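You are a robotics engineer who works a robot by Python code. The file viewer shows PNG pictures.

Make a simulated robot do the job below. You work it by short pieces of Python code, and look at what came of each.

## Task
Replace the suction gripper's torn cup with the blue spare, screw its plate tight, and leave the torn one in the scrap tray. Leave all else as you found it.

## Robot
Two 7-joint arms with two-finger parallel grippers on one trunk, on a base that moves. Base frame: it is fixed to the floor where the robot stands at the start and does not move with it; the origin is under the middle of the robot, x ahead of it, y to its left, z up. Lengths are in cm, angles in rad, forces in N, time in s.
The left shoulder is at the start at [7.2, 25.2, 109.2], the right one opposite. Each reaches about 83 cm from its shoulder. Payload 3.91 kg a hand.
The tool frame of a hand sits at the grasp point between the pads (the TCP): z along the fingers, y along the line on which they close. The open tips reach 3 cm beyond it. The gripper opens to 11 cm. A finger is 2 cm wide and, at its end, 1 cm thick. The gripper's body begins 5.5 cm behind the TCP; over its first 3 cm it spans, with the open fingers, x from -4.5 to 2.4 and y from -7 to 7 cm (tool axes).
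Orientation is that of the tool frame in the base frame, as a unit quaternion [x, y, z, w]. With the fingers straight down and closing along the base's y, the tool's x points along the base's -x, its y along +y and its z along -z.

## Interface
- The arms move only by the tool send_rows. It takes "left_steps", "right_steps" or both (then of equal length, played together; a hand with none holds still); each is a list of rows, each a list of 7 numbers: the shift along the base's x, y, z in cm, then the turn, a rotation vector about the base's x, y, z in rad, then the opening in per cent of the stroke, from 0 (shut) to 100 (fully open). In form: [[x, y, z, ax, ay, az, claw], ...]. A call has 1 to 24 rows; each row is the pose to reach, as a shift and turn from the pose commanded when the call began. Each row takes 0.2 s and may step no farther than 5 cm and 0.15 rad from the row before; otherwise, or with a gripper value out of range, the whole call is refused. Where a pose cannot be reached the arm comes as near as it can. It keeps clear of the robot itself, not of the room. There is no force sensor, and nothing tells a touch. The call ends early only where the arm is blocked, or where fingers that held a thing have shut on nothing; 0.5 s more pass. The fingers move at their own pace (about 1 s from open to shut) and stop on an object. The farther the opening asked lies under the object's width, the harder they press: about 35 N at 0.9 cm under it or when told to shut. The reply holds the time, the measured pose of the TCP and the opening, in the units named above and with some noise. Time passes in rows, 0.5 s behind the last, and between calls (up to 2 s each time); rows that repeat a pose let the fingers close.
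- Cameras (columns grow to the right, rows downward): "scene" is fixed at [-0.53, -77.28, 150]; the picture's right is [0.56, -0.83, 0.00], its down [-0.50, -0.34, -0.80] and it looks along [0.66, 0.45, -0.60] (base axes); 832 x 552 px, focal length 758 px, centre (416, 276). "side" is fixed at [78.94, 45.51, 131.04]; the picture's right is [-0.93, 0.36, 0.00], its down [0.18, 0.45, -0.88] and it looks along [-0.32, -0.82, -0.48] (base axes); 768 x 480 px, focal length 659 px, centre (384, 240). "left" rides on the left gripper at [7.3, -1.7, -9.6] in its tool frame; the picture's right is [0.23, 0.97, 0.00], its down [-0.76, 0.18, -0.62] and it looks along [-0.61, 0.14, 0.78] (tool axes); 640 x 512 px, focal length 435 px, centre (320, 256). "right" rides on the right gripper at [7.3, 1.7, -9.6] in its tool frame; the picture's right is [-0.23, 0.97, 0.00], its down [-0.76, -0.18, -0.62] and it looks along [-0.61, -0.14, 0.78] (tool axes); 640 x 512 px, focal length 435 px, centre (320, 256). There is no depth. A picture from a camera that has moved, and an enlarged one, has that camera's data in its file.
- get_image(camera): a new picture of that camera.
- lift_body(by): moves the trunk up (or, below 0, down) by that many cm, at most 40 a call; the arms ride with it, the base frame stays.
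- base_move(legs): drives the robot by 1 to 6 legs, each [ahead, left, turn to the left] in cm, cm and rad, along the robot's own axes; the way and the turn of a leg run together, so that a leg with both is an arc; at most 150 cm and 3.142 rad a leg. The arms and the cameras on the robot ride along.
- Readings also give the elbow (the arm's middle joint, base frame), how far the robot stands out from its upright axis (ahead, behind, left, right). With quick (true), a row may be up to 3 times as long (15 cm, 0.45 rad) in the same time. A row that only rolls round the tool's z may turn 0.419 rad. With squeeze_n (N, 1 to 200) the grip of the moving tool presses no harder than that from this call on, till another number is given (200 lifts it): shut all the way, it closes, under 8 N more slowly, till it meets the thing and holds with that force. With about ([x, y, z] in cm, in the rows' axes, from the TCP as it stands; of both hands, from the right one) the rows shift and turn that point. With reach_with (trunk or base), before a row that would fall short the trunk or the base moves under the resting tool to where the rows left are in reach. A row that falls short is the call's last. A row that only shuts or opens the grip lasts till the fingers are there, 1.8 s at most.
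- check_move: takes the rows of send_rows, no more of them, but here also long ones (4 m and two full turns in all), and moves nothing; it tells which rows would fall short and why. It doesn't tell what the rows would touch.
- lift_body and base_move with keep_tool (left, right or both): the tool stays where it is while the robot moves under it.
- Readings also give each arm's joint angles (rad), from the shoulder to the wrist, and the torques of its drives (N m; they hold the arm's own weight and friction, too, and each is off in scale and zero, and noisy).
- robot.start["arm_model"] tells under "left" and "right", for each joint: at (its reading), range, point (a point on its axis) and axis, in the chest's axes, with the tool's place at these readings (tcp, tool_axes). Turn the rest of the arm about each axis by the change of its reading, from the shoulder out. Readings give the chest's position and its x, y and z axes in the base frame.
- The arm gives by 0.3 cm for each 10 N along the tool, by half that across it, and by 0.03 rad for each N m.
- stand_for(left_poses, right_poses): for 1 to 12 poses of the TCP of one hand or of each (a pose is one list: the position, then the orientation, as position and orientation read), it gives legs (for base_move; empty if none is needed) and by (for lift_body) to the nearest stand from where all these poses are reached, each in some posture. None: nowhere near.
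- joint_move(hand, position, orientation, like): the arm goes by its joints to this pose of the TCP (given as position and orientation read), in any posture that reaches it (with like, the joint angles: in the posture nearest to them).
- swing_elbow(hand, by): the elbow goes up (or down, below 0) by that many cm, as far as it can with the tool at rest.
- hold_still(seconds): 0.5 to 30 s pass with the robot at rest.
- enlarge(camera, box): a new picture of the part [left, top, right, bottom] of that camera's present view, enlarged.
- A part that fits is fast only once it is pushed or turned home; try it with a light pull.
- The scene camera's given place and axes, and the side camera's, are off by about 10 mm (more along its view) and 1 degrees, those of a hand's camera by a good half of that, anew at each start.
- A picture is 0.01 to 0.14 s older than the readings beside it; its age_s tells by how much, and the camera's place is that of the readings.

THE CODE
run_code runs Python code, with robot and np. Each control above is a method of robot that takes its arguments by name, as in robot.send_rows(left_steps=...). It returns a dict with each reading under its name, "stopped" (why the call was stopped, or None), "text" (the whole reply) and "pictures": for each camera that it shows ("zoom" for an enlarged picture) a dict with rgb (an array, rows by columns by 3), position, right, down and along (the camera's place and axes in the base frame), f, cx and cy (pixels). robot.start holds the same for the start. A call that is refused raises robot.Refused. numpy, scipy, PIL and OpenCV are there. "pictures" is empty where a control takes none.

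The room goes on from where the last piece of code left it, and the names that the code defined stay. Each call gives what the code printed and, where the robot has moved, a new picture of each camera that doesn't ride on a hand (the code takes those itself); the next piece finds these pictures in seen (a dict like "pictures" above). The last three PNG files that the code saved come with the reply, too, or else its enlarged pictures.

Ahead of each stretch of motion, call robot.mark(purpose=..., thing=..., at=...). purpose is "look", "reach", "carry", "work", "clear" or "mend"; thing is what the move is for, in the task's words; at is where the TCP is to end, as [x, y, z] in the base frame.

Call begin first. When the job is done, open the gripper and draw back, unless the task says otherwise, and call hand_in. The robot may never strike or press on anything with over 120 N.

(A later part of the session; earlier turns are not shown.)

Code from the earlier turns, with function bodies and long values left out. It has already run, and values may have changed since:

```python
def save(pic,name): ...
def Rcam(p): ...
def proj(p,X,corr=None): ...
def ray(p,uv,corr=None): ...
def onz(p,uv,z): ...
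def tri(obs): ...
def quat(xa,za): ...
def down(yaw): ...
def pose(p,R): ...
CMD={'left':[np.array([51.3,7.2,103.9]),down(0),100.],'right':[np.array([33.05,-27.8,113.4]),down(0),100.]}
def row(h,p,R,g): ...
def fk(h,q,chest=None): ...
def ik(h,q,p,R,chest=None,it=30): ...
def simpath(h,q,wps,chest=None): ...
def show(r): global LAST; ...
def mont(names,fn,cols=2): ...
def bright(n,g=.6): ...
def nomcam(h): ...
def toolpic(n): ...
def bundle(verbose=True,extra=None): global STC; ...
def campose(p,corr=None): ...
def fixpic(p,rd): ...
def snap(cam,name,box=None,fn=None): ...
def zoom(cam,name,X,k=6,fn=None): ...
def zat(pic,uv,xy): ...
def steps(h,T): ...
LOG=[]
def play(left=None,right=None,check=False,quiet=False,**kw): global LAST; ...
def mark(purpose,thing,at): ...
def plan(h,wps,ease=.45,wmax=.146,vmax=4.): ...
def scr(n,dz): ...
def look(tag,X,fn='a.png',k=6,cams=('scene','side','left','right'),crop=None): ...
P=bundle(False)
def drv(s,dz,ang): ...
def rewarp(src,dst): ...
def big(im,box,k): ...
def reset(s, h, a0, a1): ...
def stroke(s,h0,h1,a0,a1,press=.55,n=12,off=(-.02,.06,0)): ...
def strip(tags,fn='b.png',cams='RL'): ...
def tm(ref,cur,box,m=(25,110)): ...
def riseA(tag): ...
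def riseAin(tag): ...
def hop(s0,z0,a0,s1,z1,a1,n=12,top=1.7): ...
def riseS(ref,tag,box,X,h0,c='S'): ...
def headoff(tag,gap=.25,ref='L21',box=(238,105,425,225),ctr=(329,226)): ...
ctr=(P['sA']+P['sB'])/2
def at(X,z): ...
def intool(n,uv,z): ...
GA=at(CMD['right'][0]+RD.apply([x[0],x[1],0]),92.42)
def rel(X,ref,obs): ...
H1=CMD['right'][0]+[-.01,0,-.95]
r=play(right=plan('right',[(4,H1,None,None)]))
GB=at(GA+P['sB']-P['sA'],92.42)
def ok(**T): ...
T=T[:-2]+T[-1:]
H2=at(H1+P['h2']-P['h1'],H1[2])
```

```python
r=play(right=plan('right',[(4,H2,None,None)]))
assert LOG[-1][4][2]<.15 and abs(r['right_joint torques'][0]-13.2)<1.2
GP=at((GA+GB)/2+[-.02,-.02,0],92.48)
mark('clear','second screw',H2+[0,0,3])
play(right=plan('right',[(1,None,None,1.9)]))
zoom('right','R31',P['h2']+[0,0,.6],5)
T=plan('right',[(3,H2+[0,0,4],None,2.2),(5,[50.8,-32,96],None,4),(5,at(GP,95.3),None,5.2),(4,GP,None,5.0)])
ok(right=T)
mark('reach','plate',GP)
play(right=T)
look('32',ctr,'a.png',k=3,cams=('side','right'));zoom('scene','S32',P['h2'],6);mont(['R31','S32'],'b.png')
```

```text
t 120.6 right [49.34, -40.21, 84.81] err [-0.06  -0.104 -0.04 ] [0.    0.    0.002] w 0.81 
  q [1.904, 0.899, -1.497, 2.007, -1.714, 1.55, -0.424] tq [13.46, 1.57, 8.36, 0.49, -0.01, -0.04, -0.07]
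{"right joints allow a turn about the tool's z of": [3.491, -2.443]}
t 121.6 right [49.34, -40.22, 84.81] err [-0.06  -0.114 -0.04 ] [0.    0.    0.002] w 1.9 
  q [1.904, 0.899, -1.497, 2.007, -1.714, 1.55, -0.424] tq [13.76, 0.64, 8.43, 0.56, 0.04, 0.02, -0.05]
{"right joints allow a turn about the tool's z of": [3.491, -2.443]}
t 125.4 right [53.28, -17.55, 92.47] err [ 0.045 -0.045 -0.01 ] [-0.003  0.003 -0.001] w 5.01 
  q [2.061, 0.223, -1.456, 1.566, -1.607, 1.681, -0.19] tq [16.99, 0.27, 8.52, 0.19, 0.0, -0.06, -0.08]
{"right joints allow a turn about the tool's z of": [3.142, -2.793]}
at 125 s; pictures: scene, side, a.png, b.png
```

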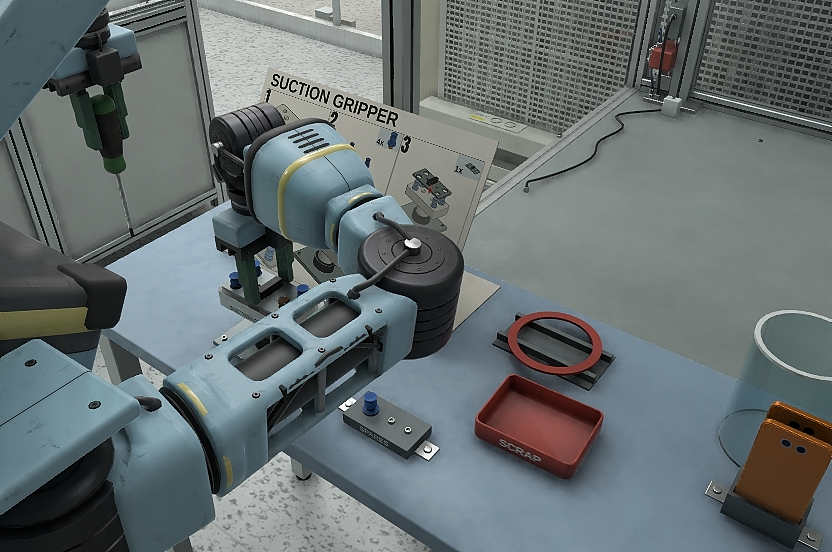

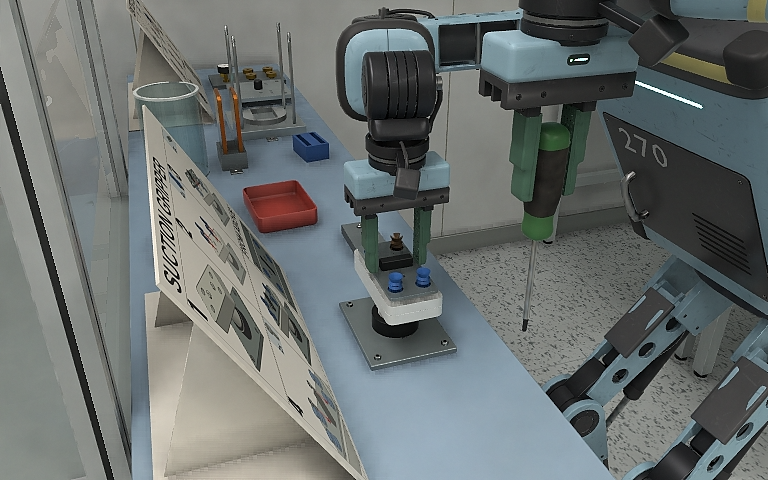

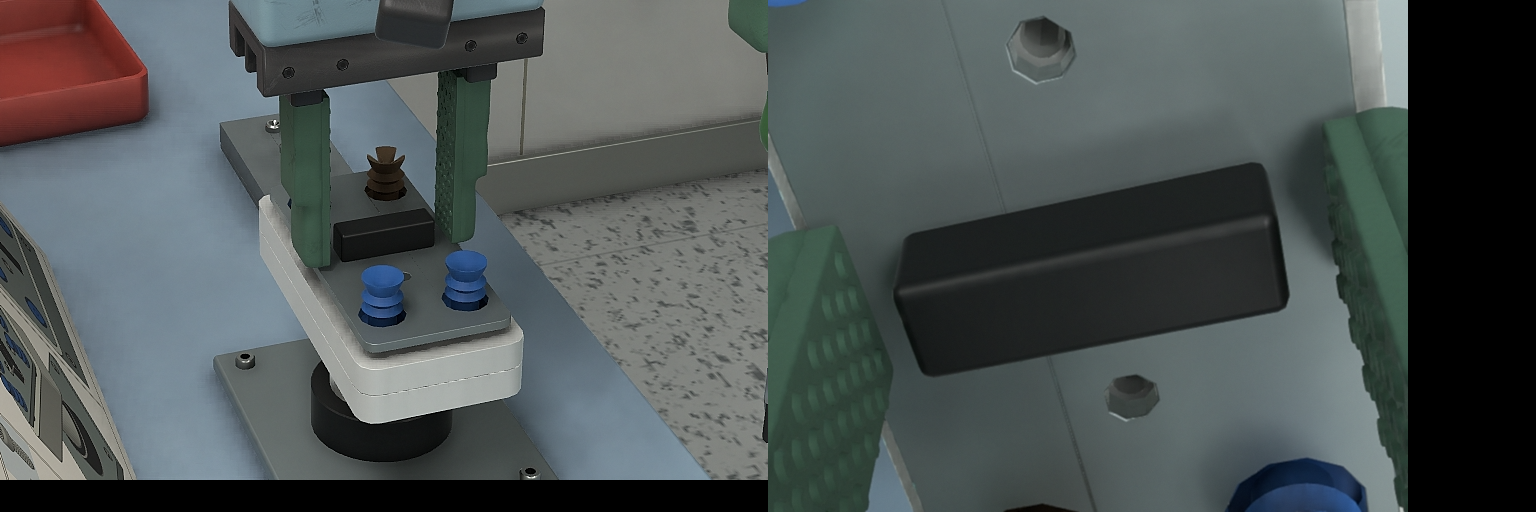

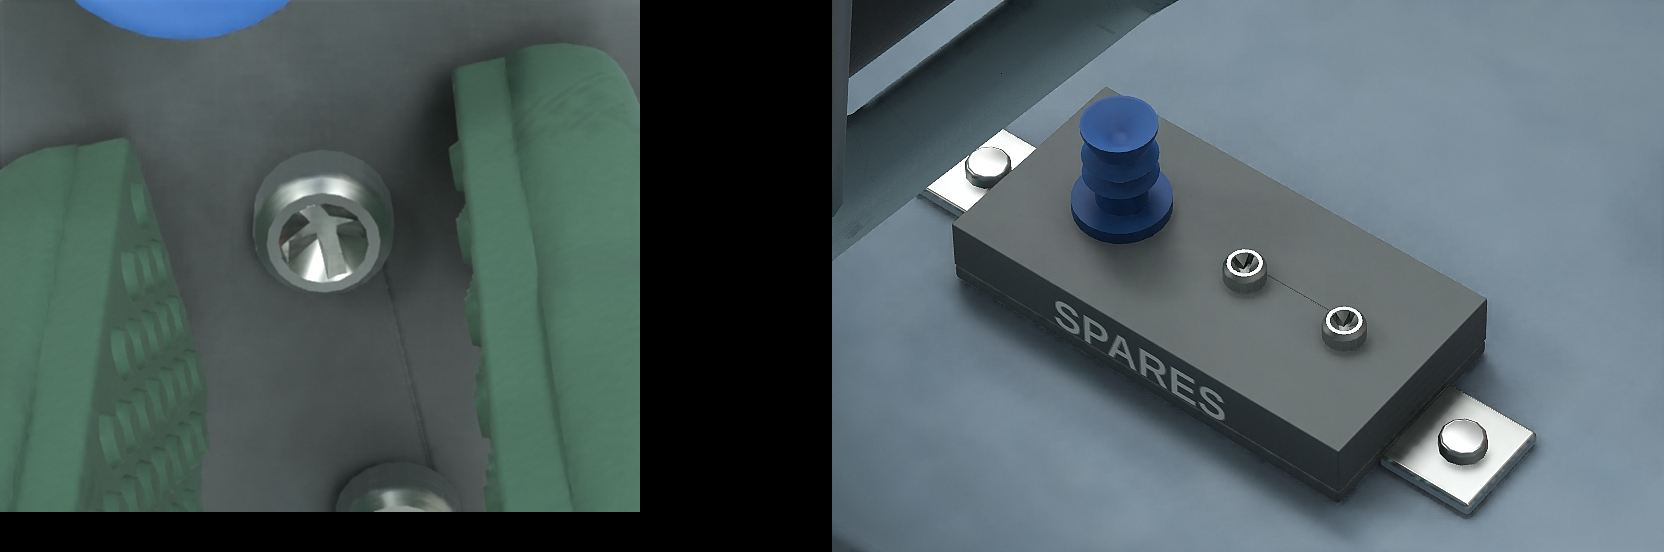

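```python
a,b=intool('R32',(273,49),3.18),intool('R32',(364,397),3.18);print(a,b,(a+b)/2,'yaw',(a-b)[1]/(a-b)[0])
assert abs((a+b)[1]/2)<.08 and abs((a-b)[1]/(a-b)[0])<.015
play(right=plan('right',[(1,None,None,0)]),squeeze_n=25)
snap('right','R33');snap('right','R33a',[130,0,430,240]);zoom('side','D33',ctr)
mark('carry','plate',[57.5,-37,83.6])
play(right=plan('right',[(8,GP+[0,0,2.7],None,None)]))
snap('right','R34');snap('right','R34a',[130,0,430,240]);zoom('side','D34',ctr)
mont(['R33a','D33','R34a','D34'],'a.png')
```

```text
[ 2.211 -0.029  3.18 ] [-2.153 -0.007  3.18 ] [ 0.029 -0.018  3.18 ] yaw -0.005102461120823323
t 126.1 right [53.29, -17.56, 92.46] err [ 0.055 -0.055 -0.02 ] [-0.003  0.003 -0.001] w 3.94 
  q [2.061, 0.223, -1.457, 1.566, -1.607, 1.679, -0.19] tq [17.25, -0.39, 8.68, -0.29, 0.06, 0.01, -0.06]
{"right joints allow a turn about the tool's z of": [3.142, -2.793]}
t 128.0 right [53.2, -17.42, 95.28] err [-0.035  0.085  0.1  ] [-0.003  0.003 -0.001] w 3.94 
  q [2.103, 0.216, -1.426, 1.555, -1.569, 1.719, -0.19] tq [17.74, -0.36, 8.85, -0.49, 0.11, 0.09, -0.06]
{"right joints allow a turn about the tool's z of": [3.142, -2.793]}
at 128 s; pictures: scene, side, a.png
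```

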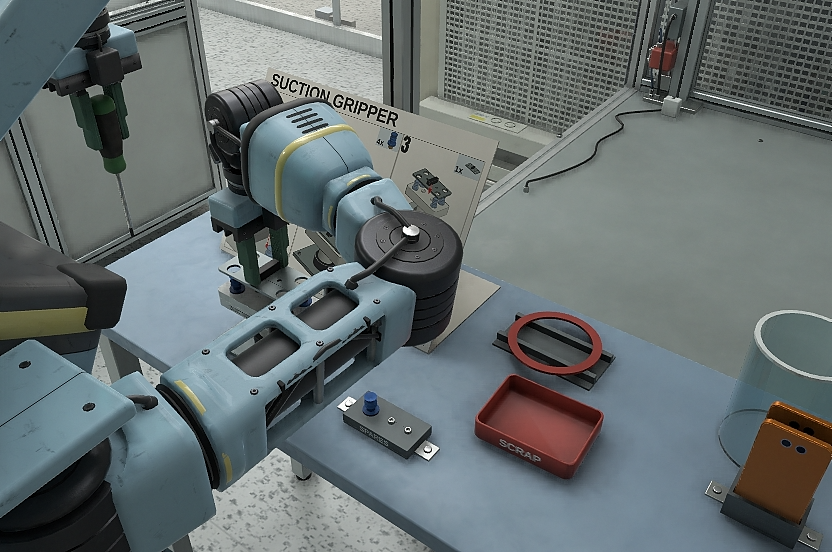

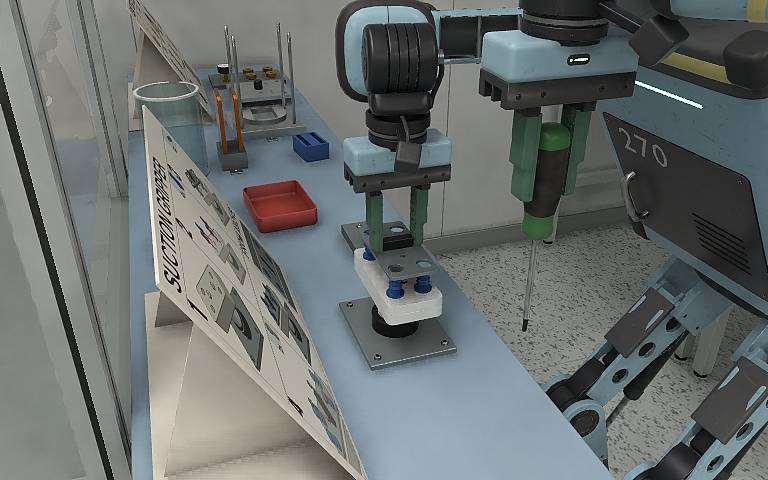

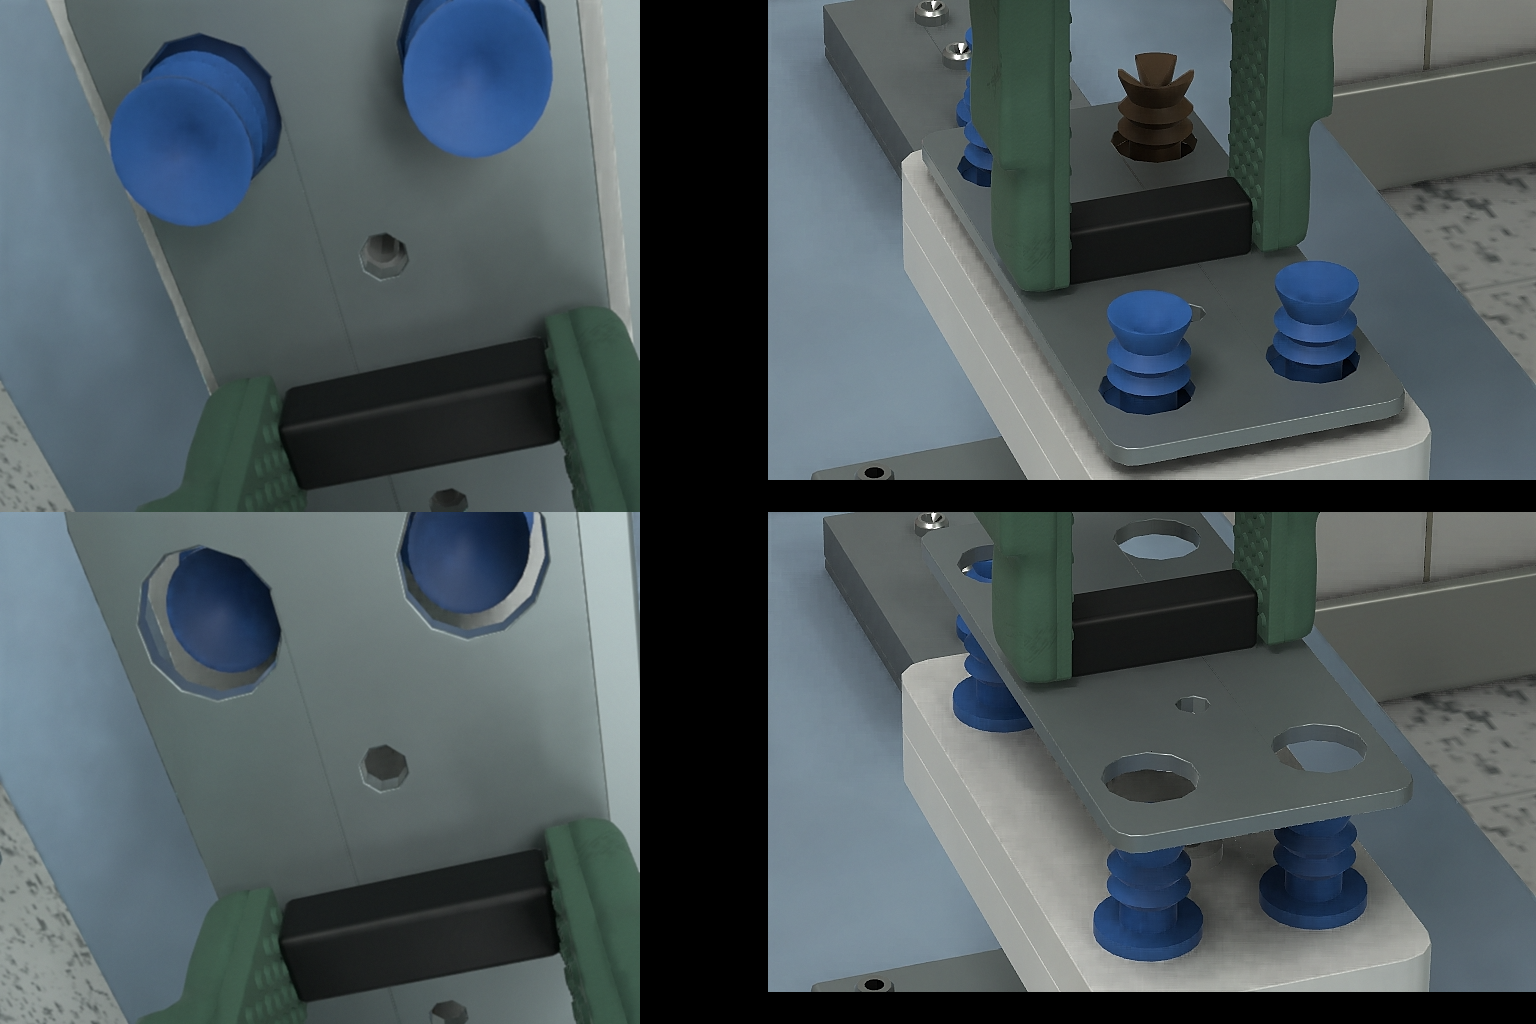

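```python
print('table',zat('Sb',(516,491),P['q1']),zat('Sb',(146,274),P['q3']),zat('Sb',(657,346),P['q2']),'sheet foot',onz('S0',(430,352),80.1),'tray',onz('S0',(474,418),82.6))
PP=np.array([58.0,-38.0,83.52])
T=plan('right',[(2,GP+[.2,-1.5,3.6],None,None),(5,[57,-33,95.2],None,None),(5,at(PP,86),None,None),(4,PP,None,None)])
ok(right=T);play(right=T)
look('35',at(PP,80.5),'a.png',k=4,cams=('side','right'));look('36',ctr,'b.png',k=6,cams=('scene','side'))
```

```text
table 80.1885456845705 80.05507568934401 80.09411380822046 sheet foot [ 63.936 -36.031  80.1  ] tray [ 54.843 -48.406  82.6  ]
t 131.5 right [57.89, -37.97, 83.61] err [-0.11  0.03  0.09] [-0.003  0.003 -0.001] w 3.94 
  q [1.906, 0.688, -1.487, 1.627, -1.723, 1.543, -0.593] tq [15.73, 0.32, 7.82, 0.47, -0.14, 0.04, 0.03]
{"right joints allow a turn about the tool's z of": [3.665, -2.269]}
at 132 s; pictures: scene, side, a.png, b.png
```

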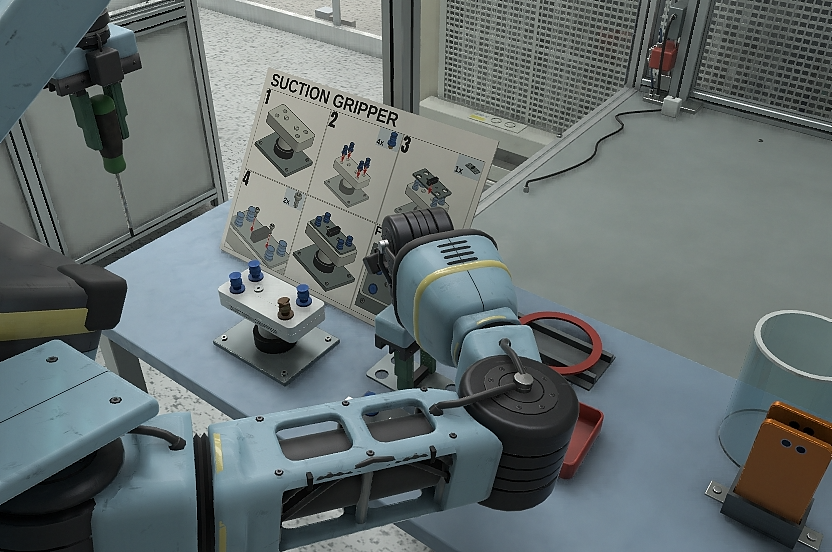

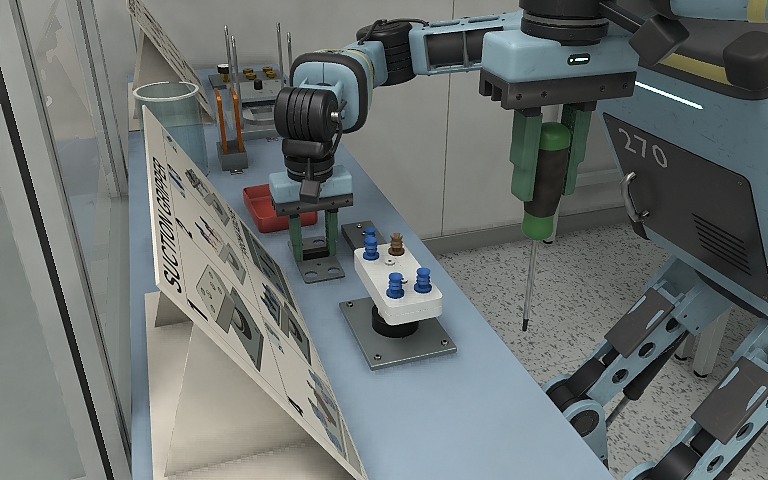

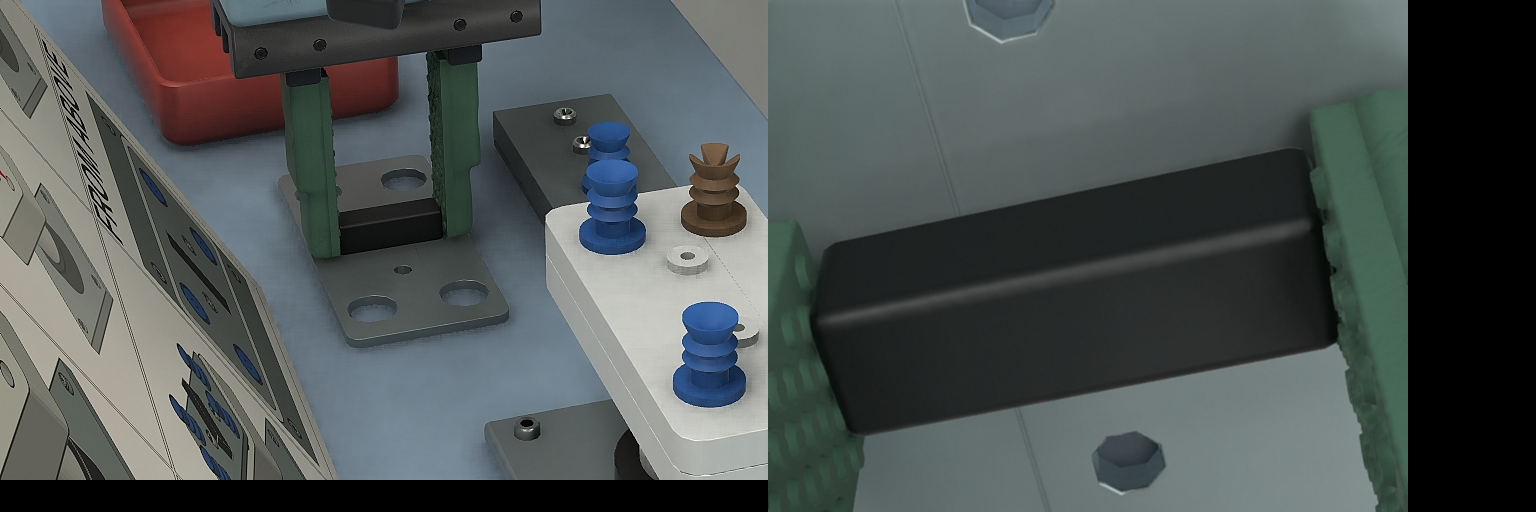

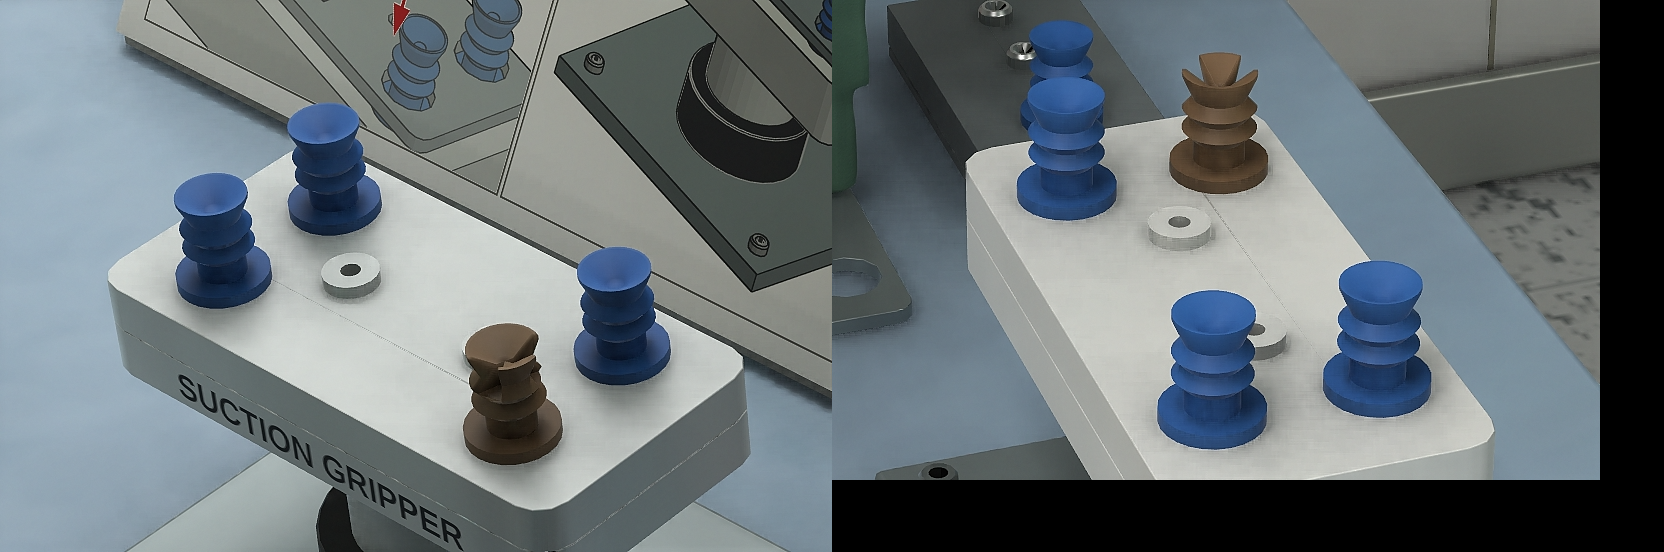

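```python
mark('clear','plate',PP+[0,0,4])
play(right=plan('right',[(1,None,None,5.0)]))
snap('right','R37a',[130,0,430,240])
OFF=np.array([.04,.04,0]);P['c4']=P['c1']+P['c3']-P['c2']
GC=at(P['c4']+OFF,92.2)
T=plan('right',[(2,PP+[0,0,3],None,None),(5,[54.5,-30.5,95.3],None,3),(4,at(GC,95.2),None,2.3),(2,at(GC,94.3),None,None)])
ok(right=T);mark('reach','torn cup',GC);play(right=T)
look('38',P['c4'],'a.png',k=4,cams=('side','right'));mont(['R33a','R37a'],'b.png')
print(proj(toolpic('R38'),[[0,0,94.3-90.93],[0,0,94.3-88.85]]))
```

```text
t 132.1 right [58.01, -37.86, 83.27] err [ 0.01  0.14 -0.25] [ 0.     0.    -0.001] w 5.03 
  q [1.902, 0.689, -1.487, 1.63, -1.726, 1.536, -0.593] tq [16.61, 0.47, 8.59, 0.42, 0.08, 0.1, -0.06]
{"right joints allow a turn about the tool's z of": [3.665, -2.269]}
t 135.1 right [51.36, -22.03, 94.28] err [-0.033 -0.092 -0.02 ] [ 0.     0.006 -0.004] w 2.28 
  q [2.089, 0.367, -1.436, 1.733, -1.555, 1.702, -0.159] tq [16.4, 0.44, 8.73, -0.09, -0.03, -0.05, -0.08]
{"right joints allow a turn about the tool's z of": [3.142, -2.793]}
[[318.519 258.659]
 [317.915 148.158]]
at 135 s; pictures: scene, side, a.png, b.png
```

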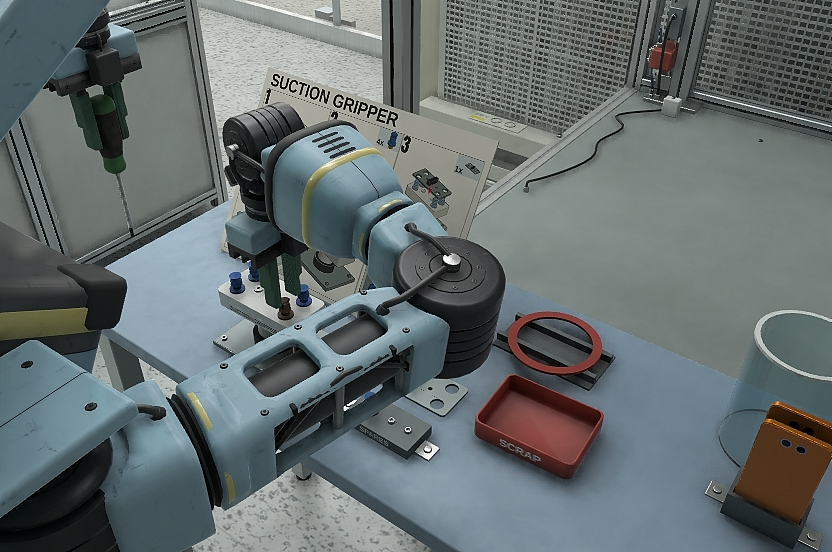

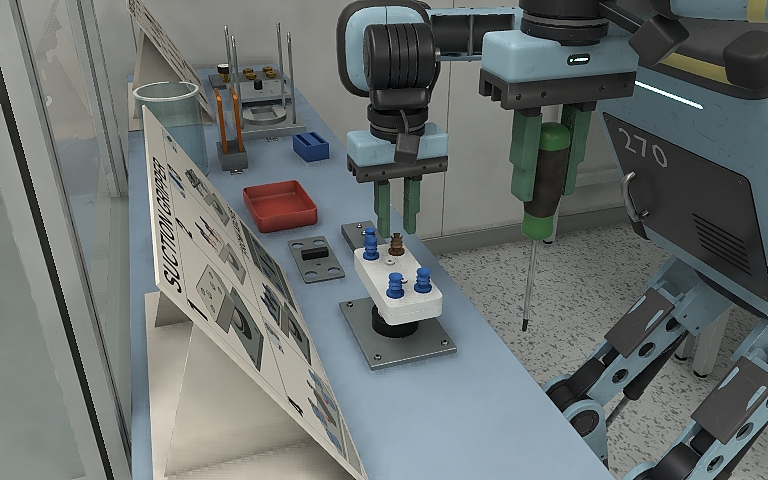

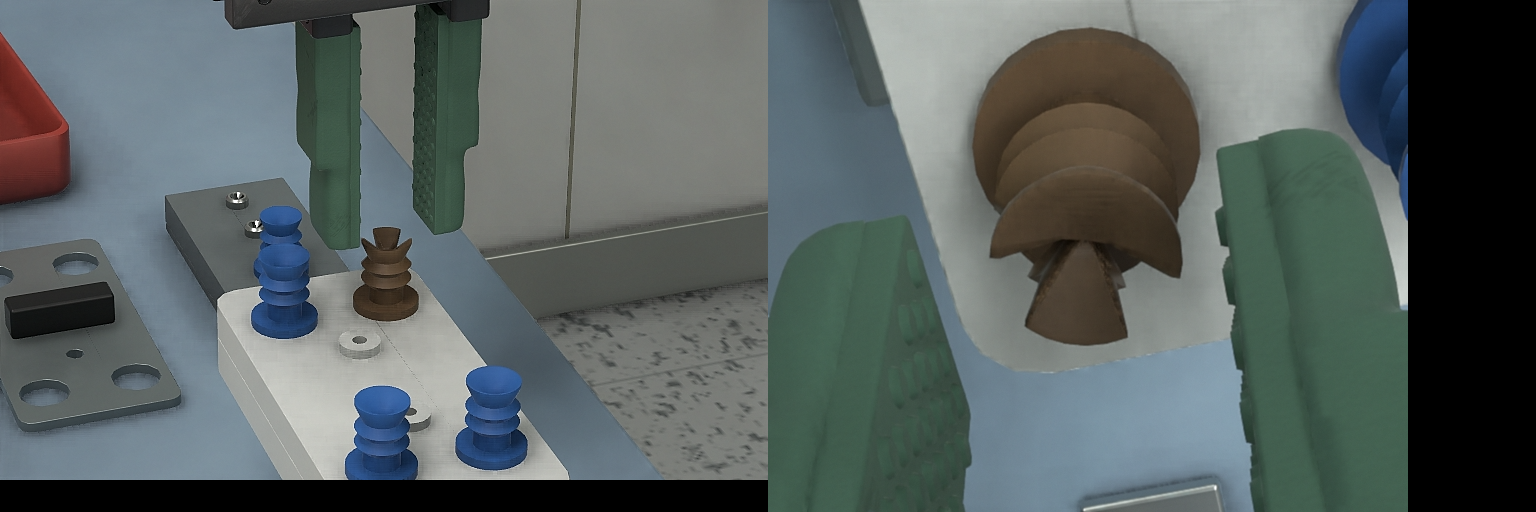

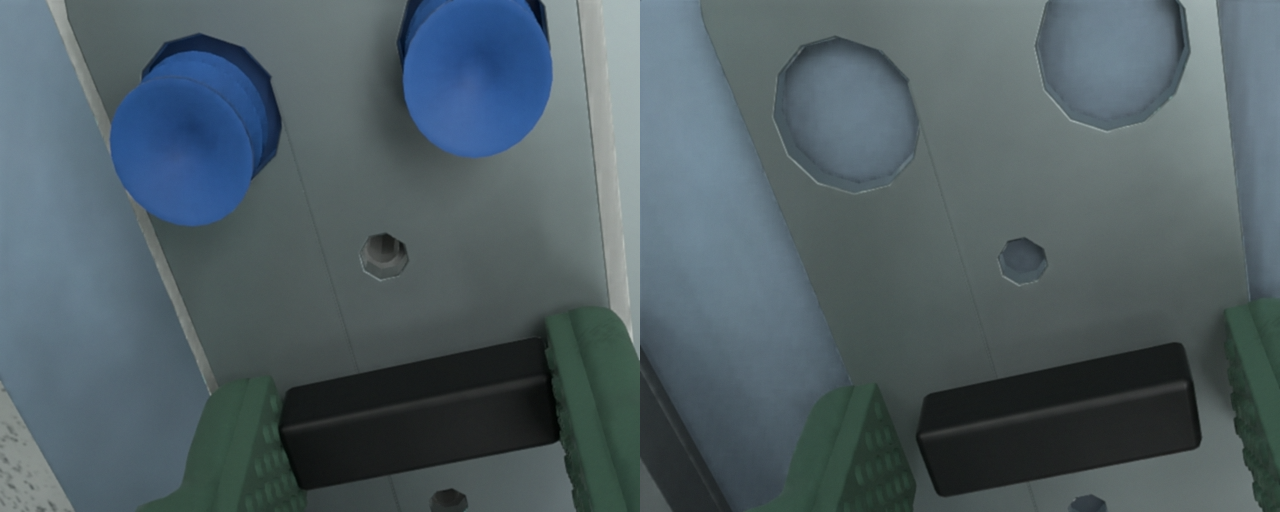

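```python
GC=GC+[0,.04,0]
play(right=plan('right',[(4,GC,None,None),(1,None,None,0)]),squeeze_n=30)
zoom('right','R39',at(P['c4'],89.8),3.5);zoom('side','D39',P['c4'])
mark('work','torn cup',GC+[0,0,2])
play(right=plan('right',[(6,GC+[0,0,2.],None,None)]))
zoom('right','R40',at(P['c4'],90.5),3.5);zoom('side','D40',P['c4']);mont(['R39','D39','R40','D40'],'a.png')
```

```text
t 137.1 right [51.35, -21.97, 92.04] err [-0.043 -0.072 -0.16 ] [ 0.     0.006 -0.001] w 1.46 
  q [2.056, 0.368, -1.459, 1.738, -1.59, 1.674, -0.162] tq [16.68, -0.24, 8.8, -0.31, 0.03, 0.02, -0.04]
{"right joints allow a turn about the tool's z of": [3.142, -2.793]}
t 138.6 right [51.36, -21.84, 94.11] err [-0.033  0.058 -0.09 ] [ 0.     0.006 -0.001] w 1.46 
  q [2.086, 0.365, -1.435, 1.731, -1.559, 1.702, -0.161] tq [17.11, -0.51, 8.88, -0.57, 0.05, 0.05, -0.03]
{"right joints allow a turn about the tool's z of": [3.142, -2.793]}
at 139 s; pictures: scene, side, a.png
```

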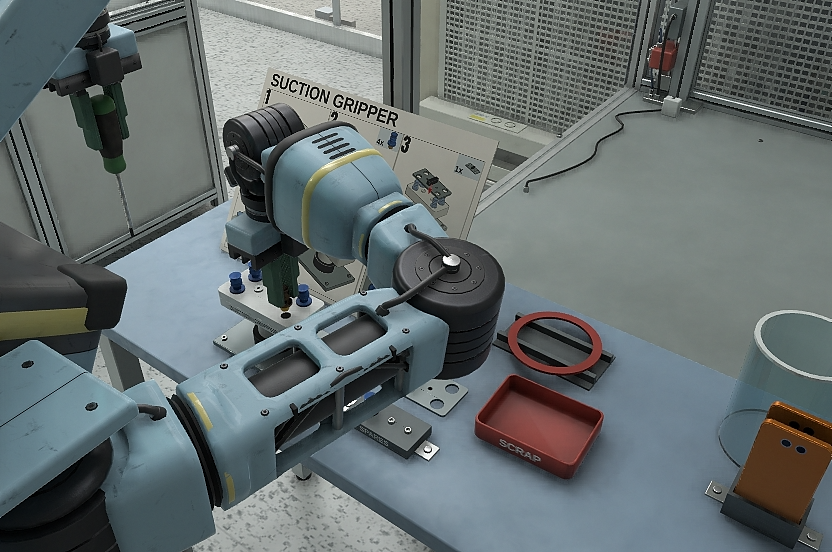

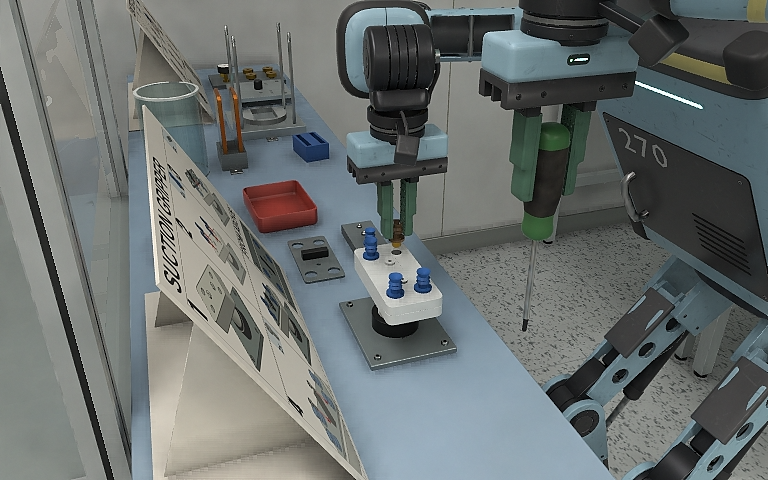

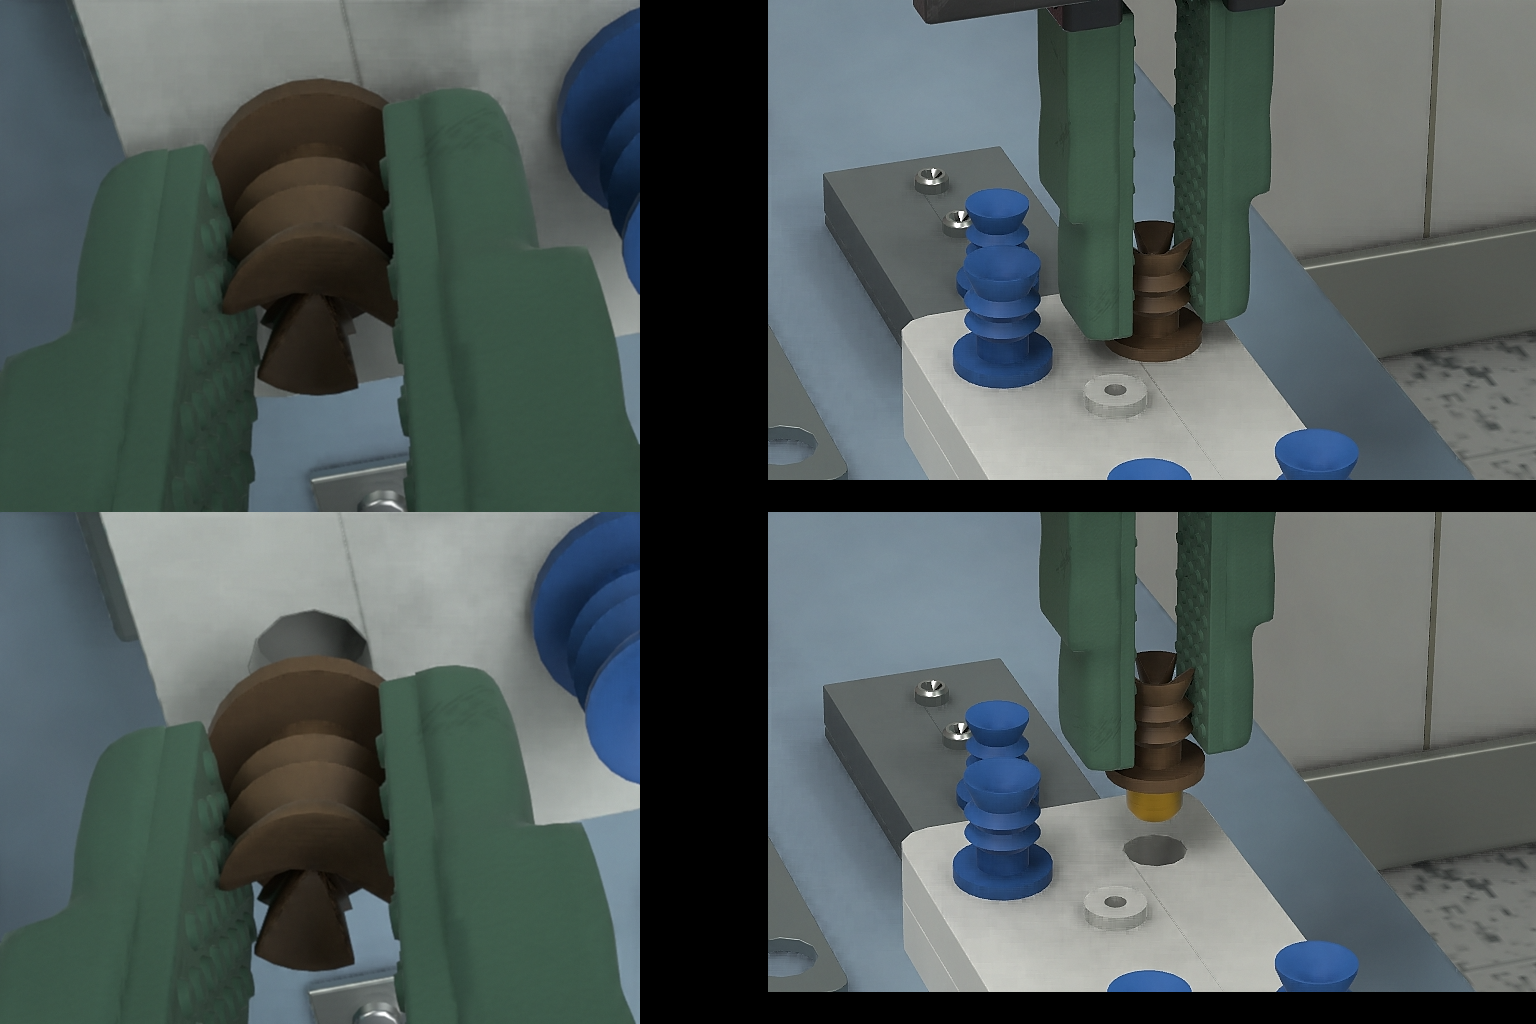

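```python
tc=np.mean([onz('S0',uv,82.6) for uv in((512,375),(604,415),(571,466),(474,418))],0);print(tc)
PT=at(tc+[0,.5,0],85.1)
T=plan('right',[(2,GC+[.1,-1.8,3.2],None,None),(8,[58,-49,92],None,None),(3,at(PT,87.3),None,None),(3,PT,None,None)])
ok(right=T);mark('carry','torn cup',PT);play(right=T)
look('41',at(PT,81.5),'a.png',k=3,cams=('side','right'));look('42',ctr,'b.png',k=6,cams=('scene','side'))
```

```text
[ 59.484 -54.821  82.6  ]
t 142.3 right [59.65, -54.31, 85.11] err [0.166 0.011 0.01 ] [-0.004  0.001 -0.001] w 1.46 
  q [1.901, 0.953, -1.433, 1.499, -1.686, 1.541, -0.988] tq [15.78, 2.25, 8.63, 0.63, 0.02, 0.0, 0.0]
{"right joints allow a turn about the tool's z of": [4.014, -1.92]}
at 142 s; pictures: scene, side, a.png, b.png
```

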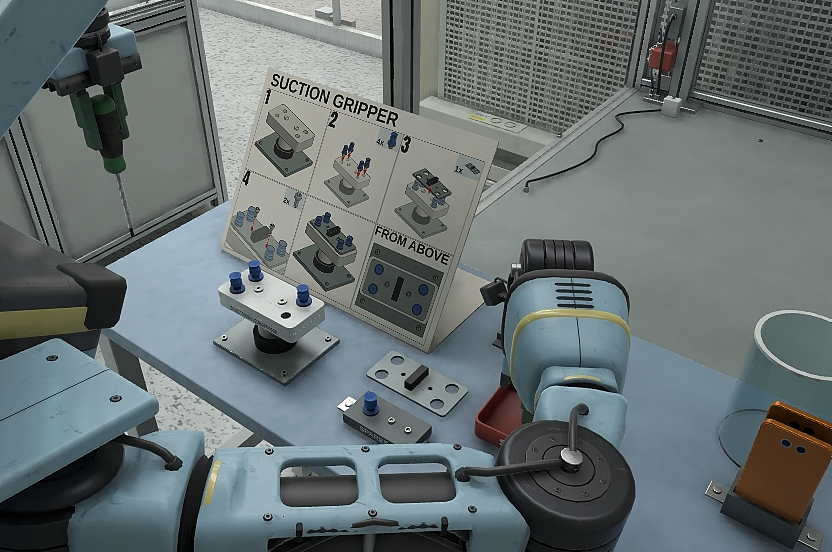

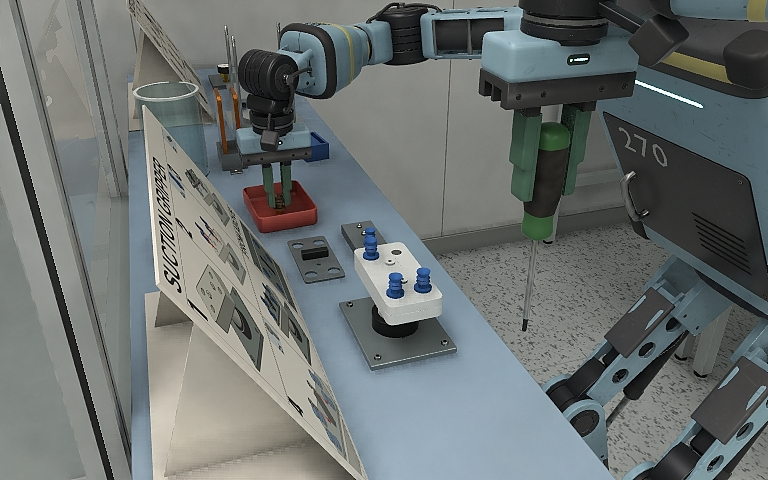

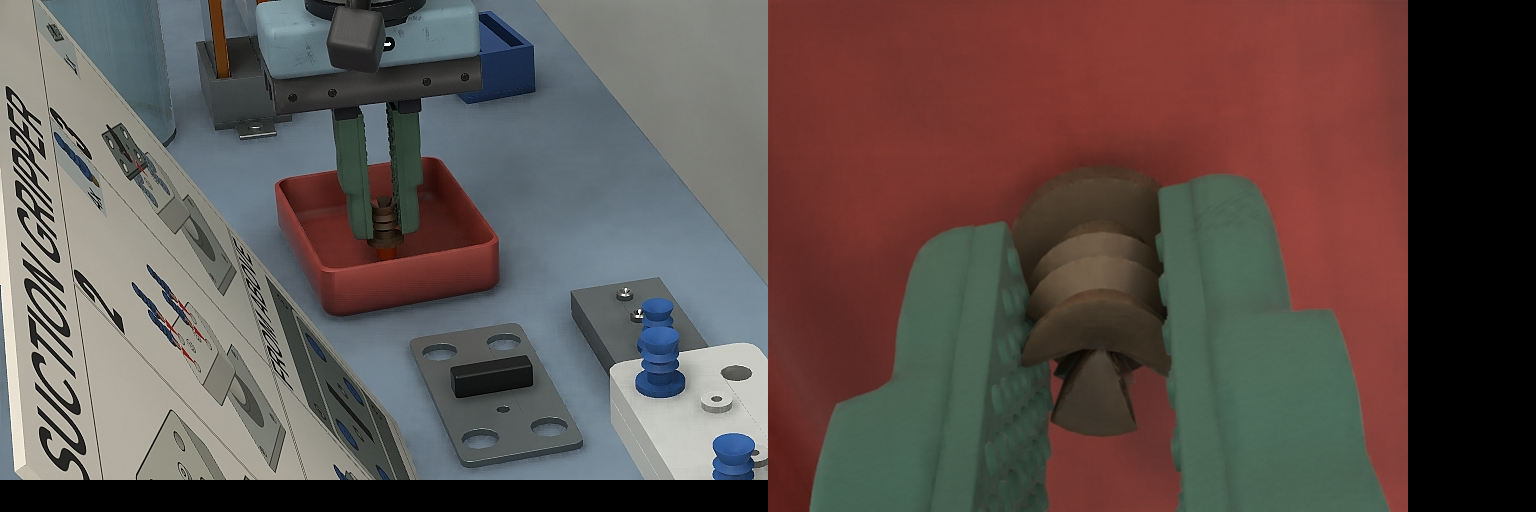

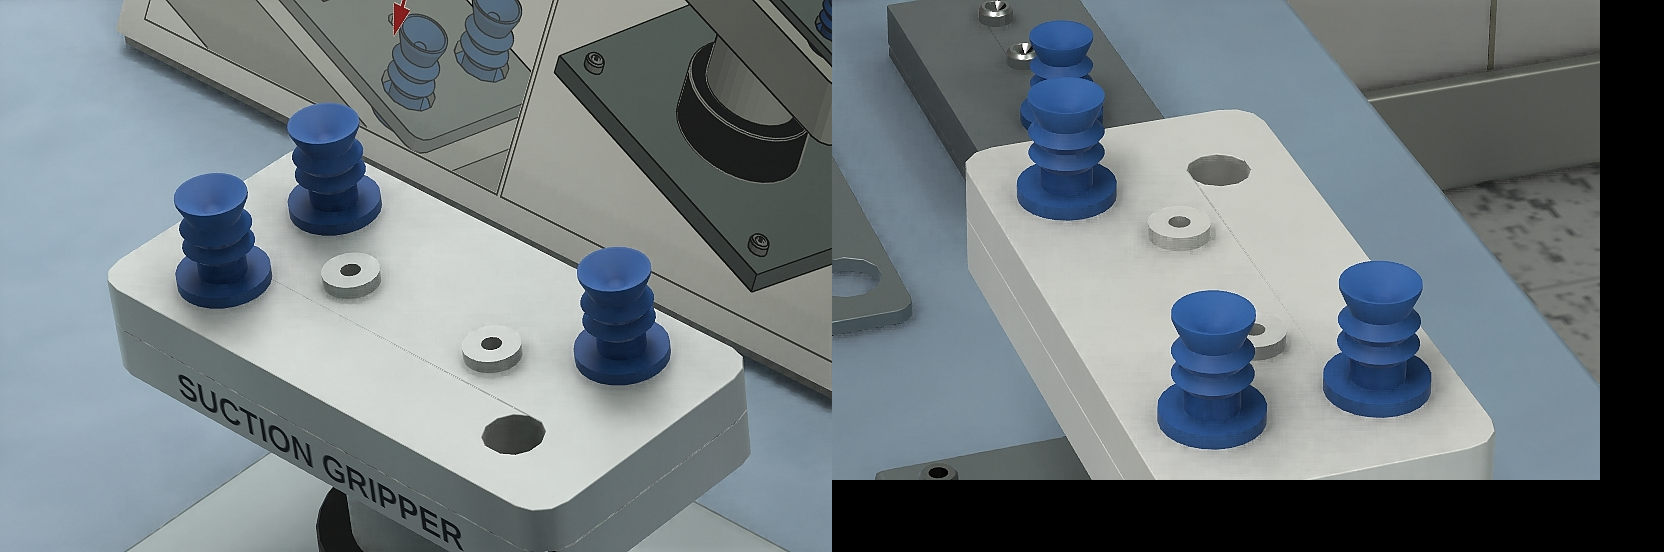

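```python
SOCK=tri({'S42':(513.5,434.5),'D42':(387,170)});print('socket',SOCK,'bossA',tri({'S42':(491.5,343),'D42':(347,221.5)}))
mark('clear','torn cup',PT+[0,0,4])
play(right=plan('right',[(1,None,None,3.2)]))
GS=at(P['sp']+OFF+[.01,.01,0],85.33)
T=plan('right',[(3,PT+[0,0,3.5],None,None),(7,at(GS,89),None,2.5),(4,GS,None,2.4)])
ok(right=T);mark('reach','blue spare cup',GS);play(right=T)
zoom('right','R43',P['sp']-[0,0,1.1],3.5);zoom('side','D43',[55,-47,83],4);mont(['R43','D43'],'a.png')
print(proj(toolpic('R43'),[[0,0,85.3-84.065],[0,0,85.3-81.97]]))
```

```text
socket [ 51.321 -21.964  88.525] bossA [ 53.12  -19.728  88.855]
t 143.0 right [59.67, -54.3, 85.14] err [0.186 0.021 0.04 ] [-0.004  0.001 -0.001] w 3.14 
  q [1.943, 0.956, -1.485, 1.501, -1.663, 1.524, -0.984] tq [15.05, 1.88, 8.79, 0.2, 0.08, 0.01, -0.05]
{"right joints allow a turn about the tool's z of": [4.014, -1.92]}
t 146.3 right [49.53, -36.82, 85.34] err [0.027 0.029 0.01 ] [ 0.     0.003 -0.001] w 2.54 
  q [1.901, 0.806, -1.484, 1.986, -1.716, 1.576, -0.354] tq [14.14, 0.59, 8.28, 0.51, 0.0, -0.02, -0.03]
{"right joints allow a turn about the tool's z of": [3.316, -2.618]}
[[324.668 316.778]
 [323.997 193.902]]
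at 146 s; pictures: scene, side, a.png
```

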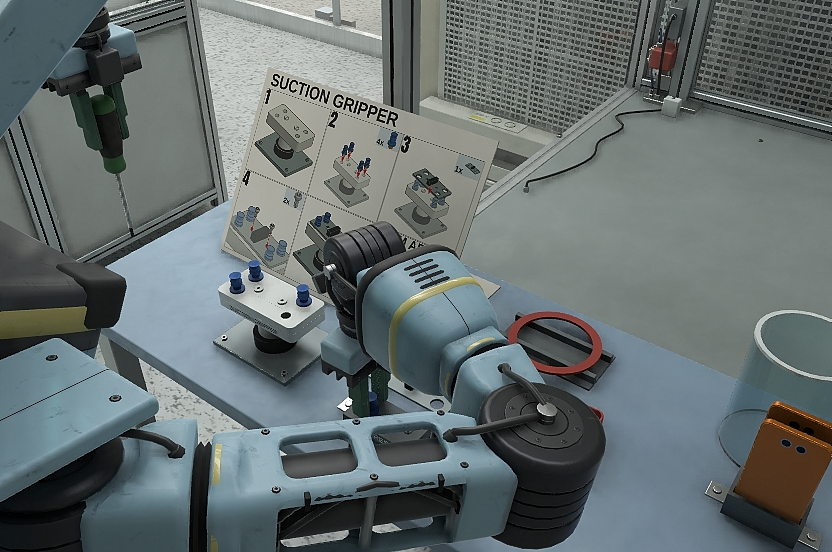

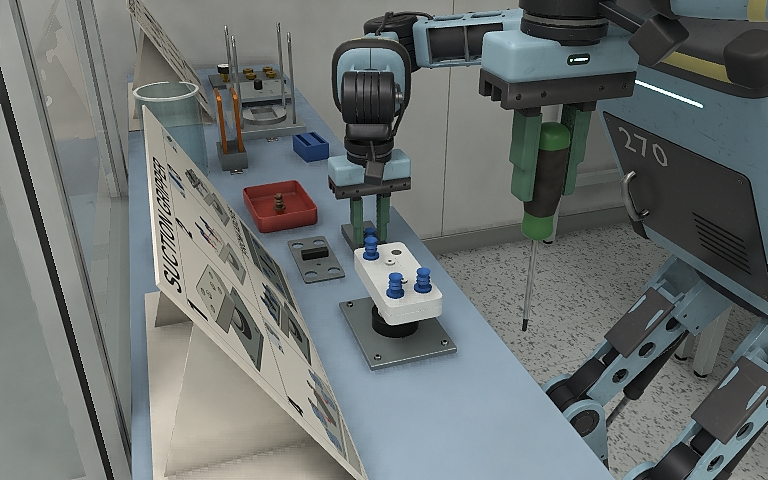

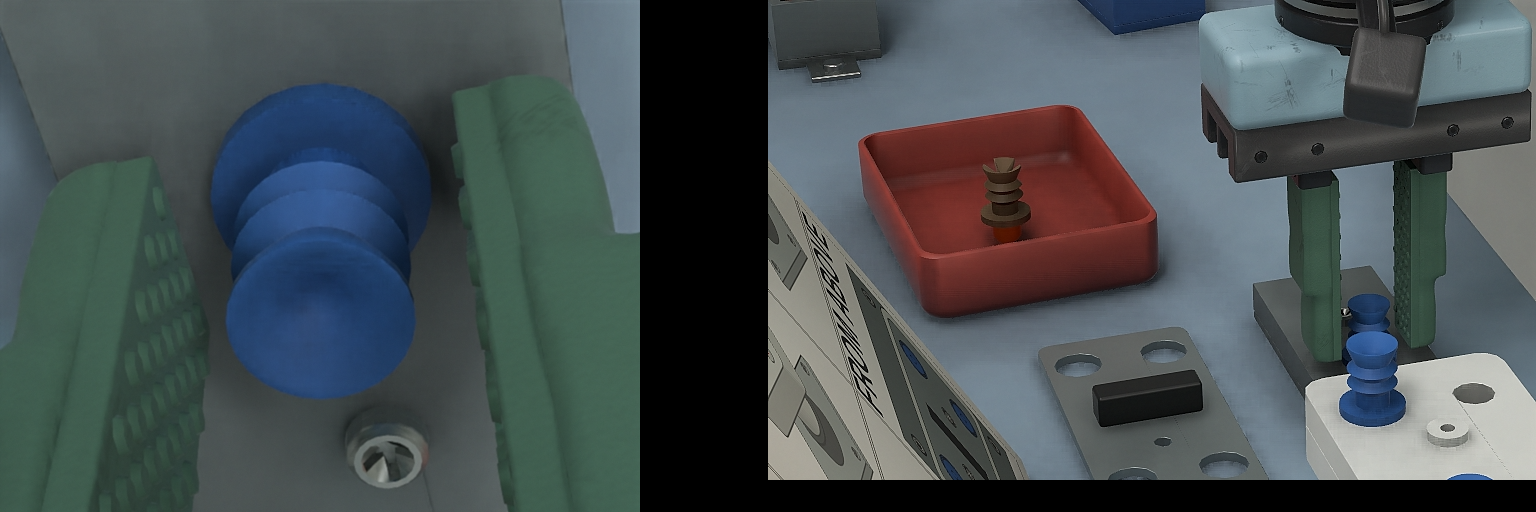

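```python
play(right=plan('right',[(1,None,None,0)]),squeeze_n=30)
GC2=at(GC+[-.02,-.01,0],92.2)
T=plan('right',[(4,GS+[0,0,1.8],None,None),(4,[49.9,-32,94.6],None,None),(5,at(GC2,94.8),None,None),(3,at(GC2,93.65),None,None)])
ok(right=T);mark('carry','blue spare cup',GC2);play(right=T)
zoom('right','R44',at(P['c4'],90.3),3.5);look('44',at(SOCK,89.5),'a.png',cams=('scene','side'),crop=2);mont(['R44','D44','S44'],'a.png')
```

```text
t 147.2 right [49.53, -36.81, 85.33] err [0.027 0.039 0.   ] [ 0.     0.003 -0.001] w 1.47 
  q [1.901, 0.806, -1.484, 1.986, -1.716, 1.576, -0.354] tq [14.21, 0.6, 8.41, 0.38, 0.03, -0.02, -0.05]
{"right joints allow a turn about the tool's z of": [3.316, -2.618]}
t 150.9 right [51.41, -22.0, 93.65] err [ 0.037 -0.092  0.   ] [ 0.     0.003 -0.001] w 1.46 
  q [2.068, 0.365, -1.429, 1.735, -1.576, 1.705, -0.159] tq [16.39, -0.19, 8.66, -0.56, -0.04, -0.06, -0.08]
{"right joints allow a turn about the tool's z of": [3.142, -2.793]}
at 151 s; pictures: scene, side, a.png
```

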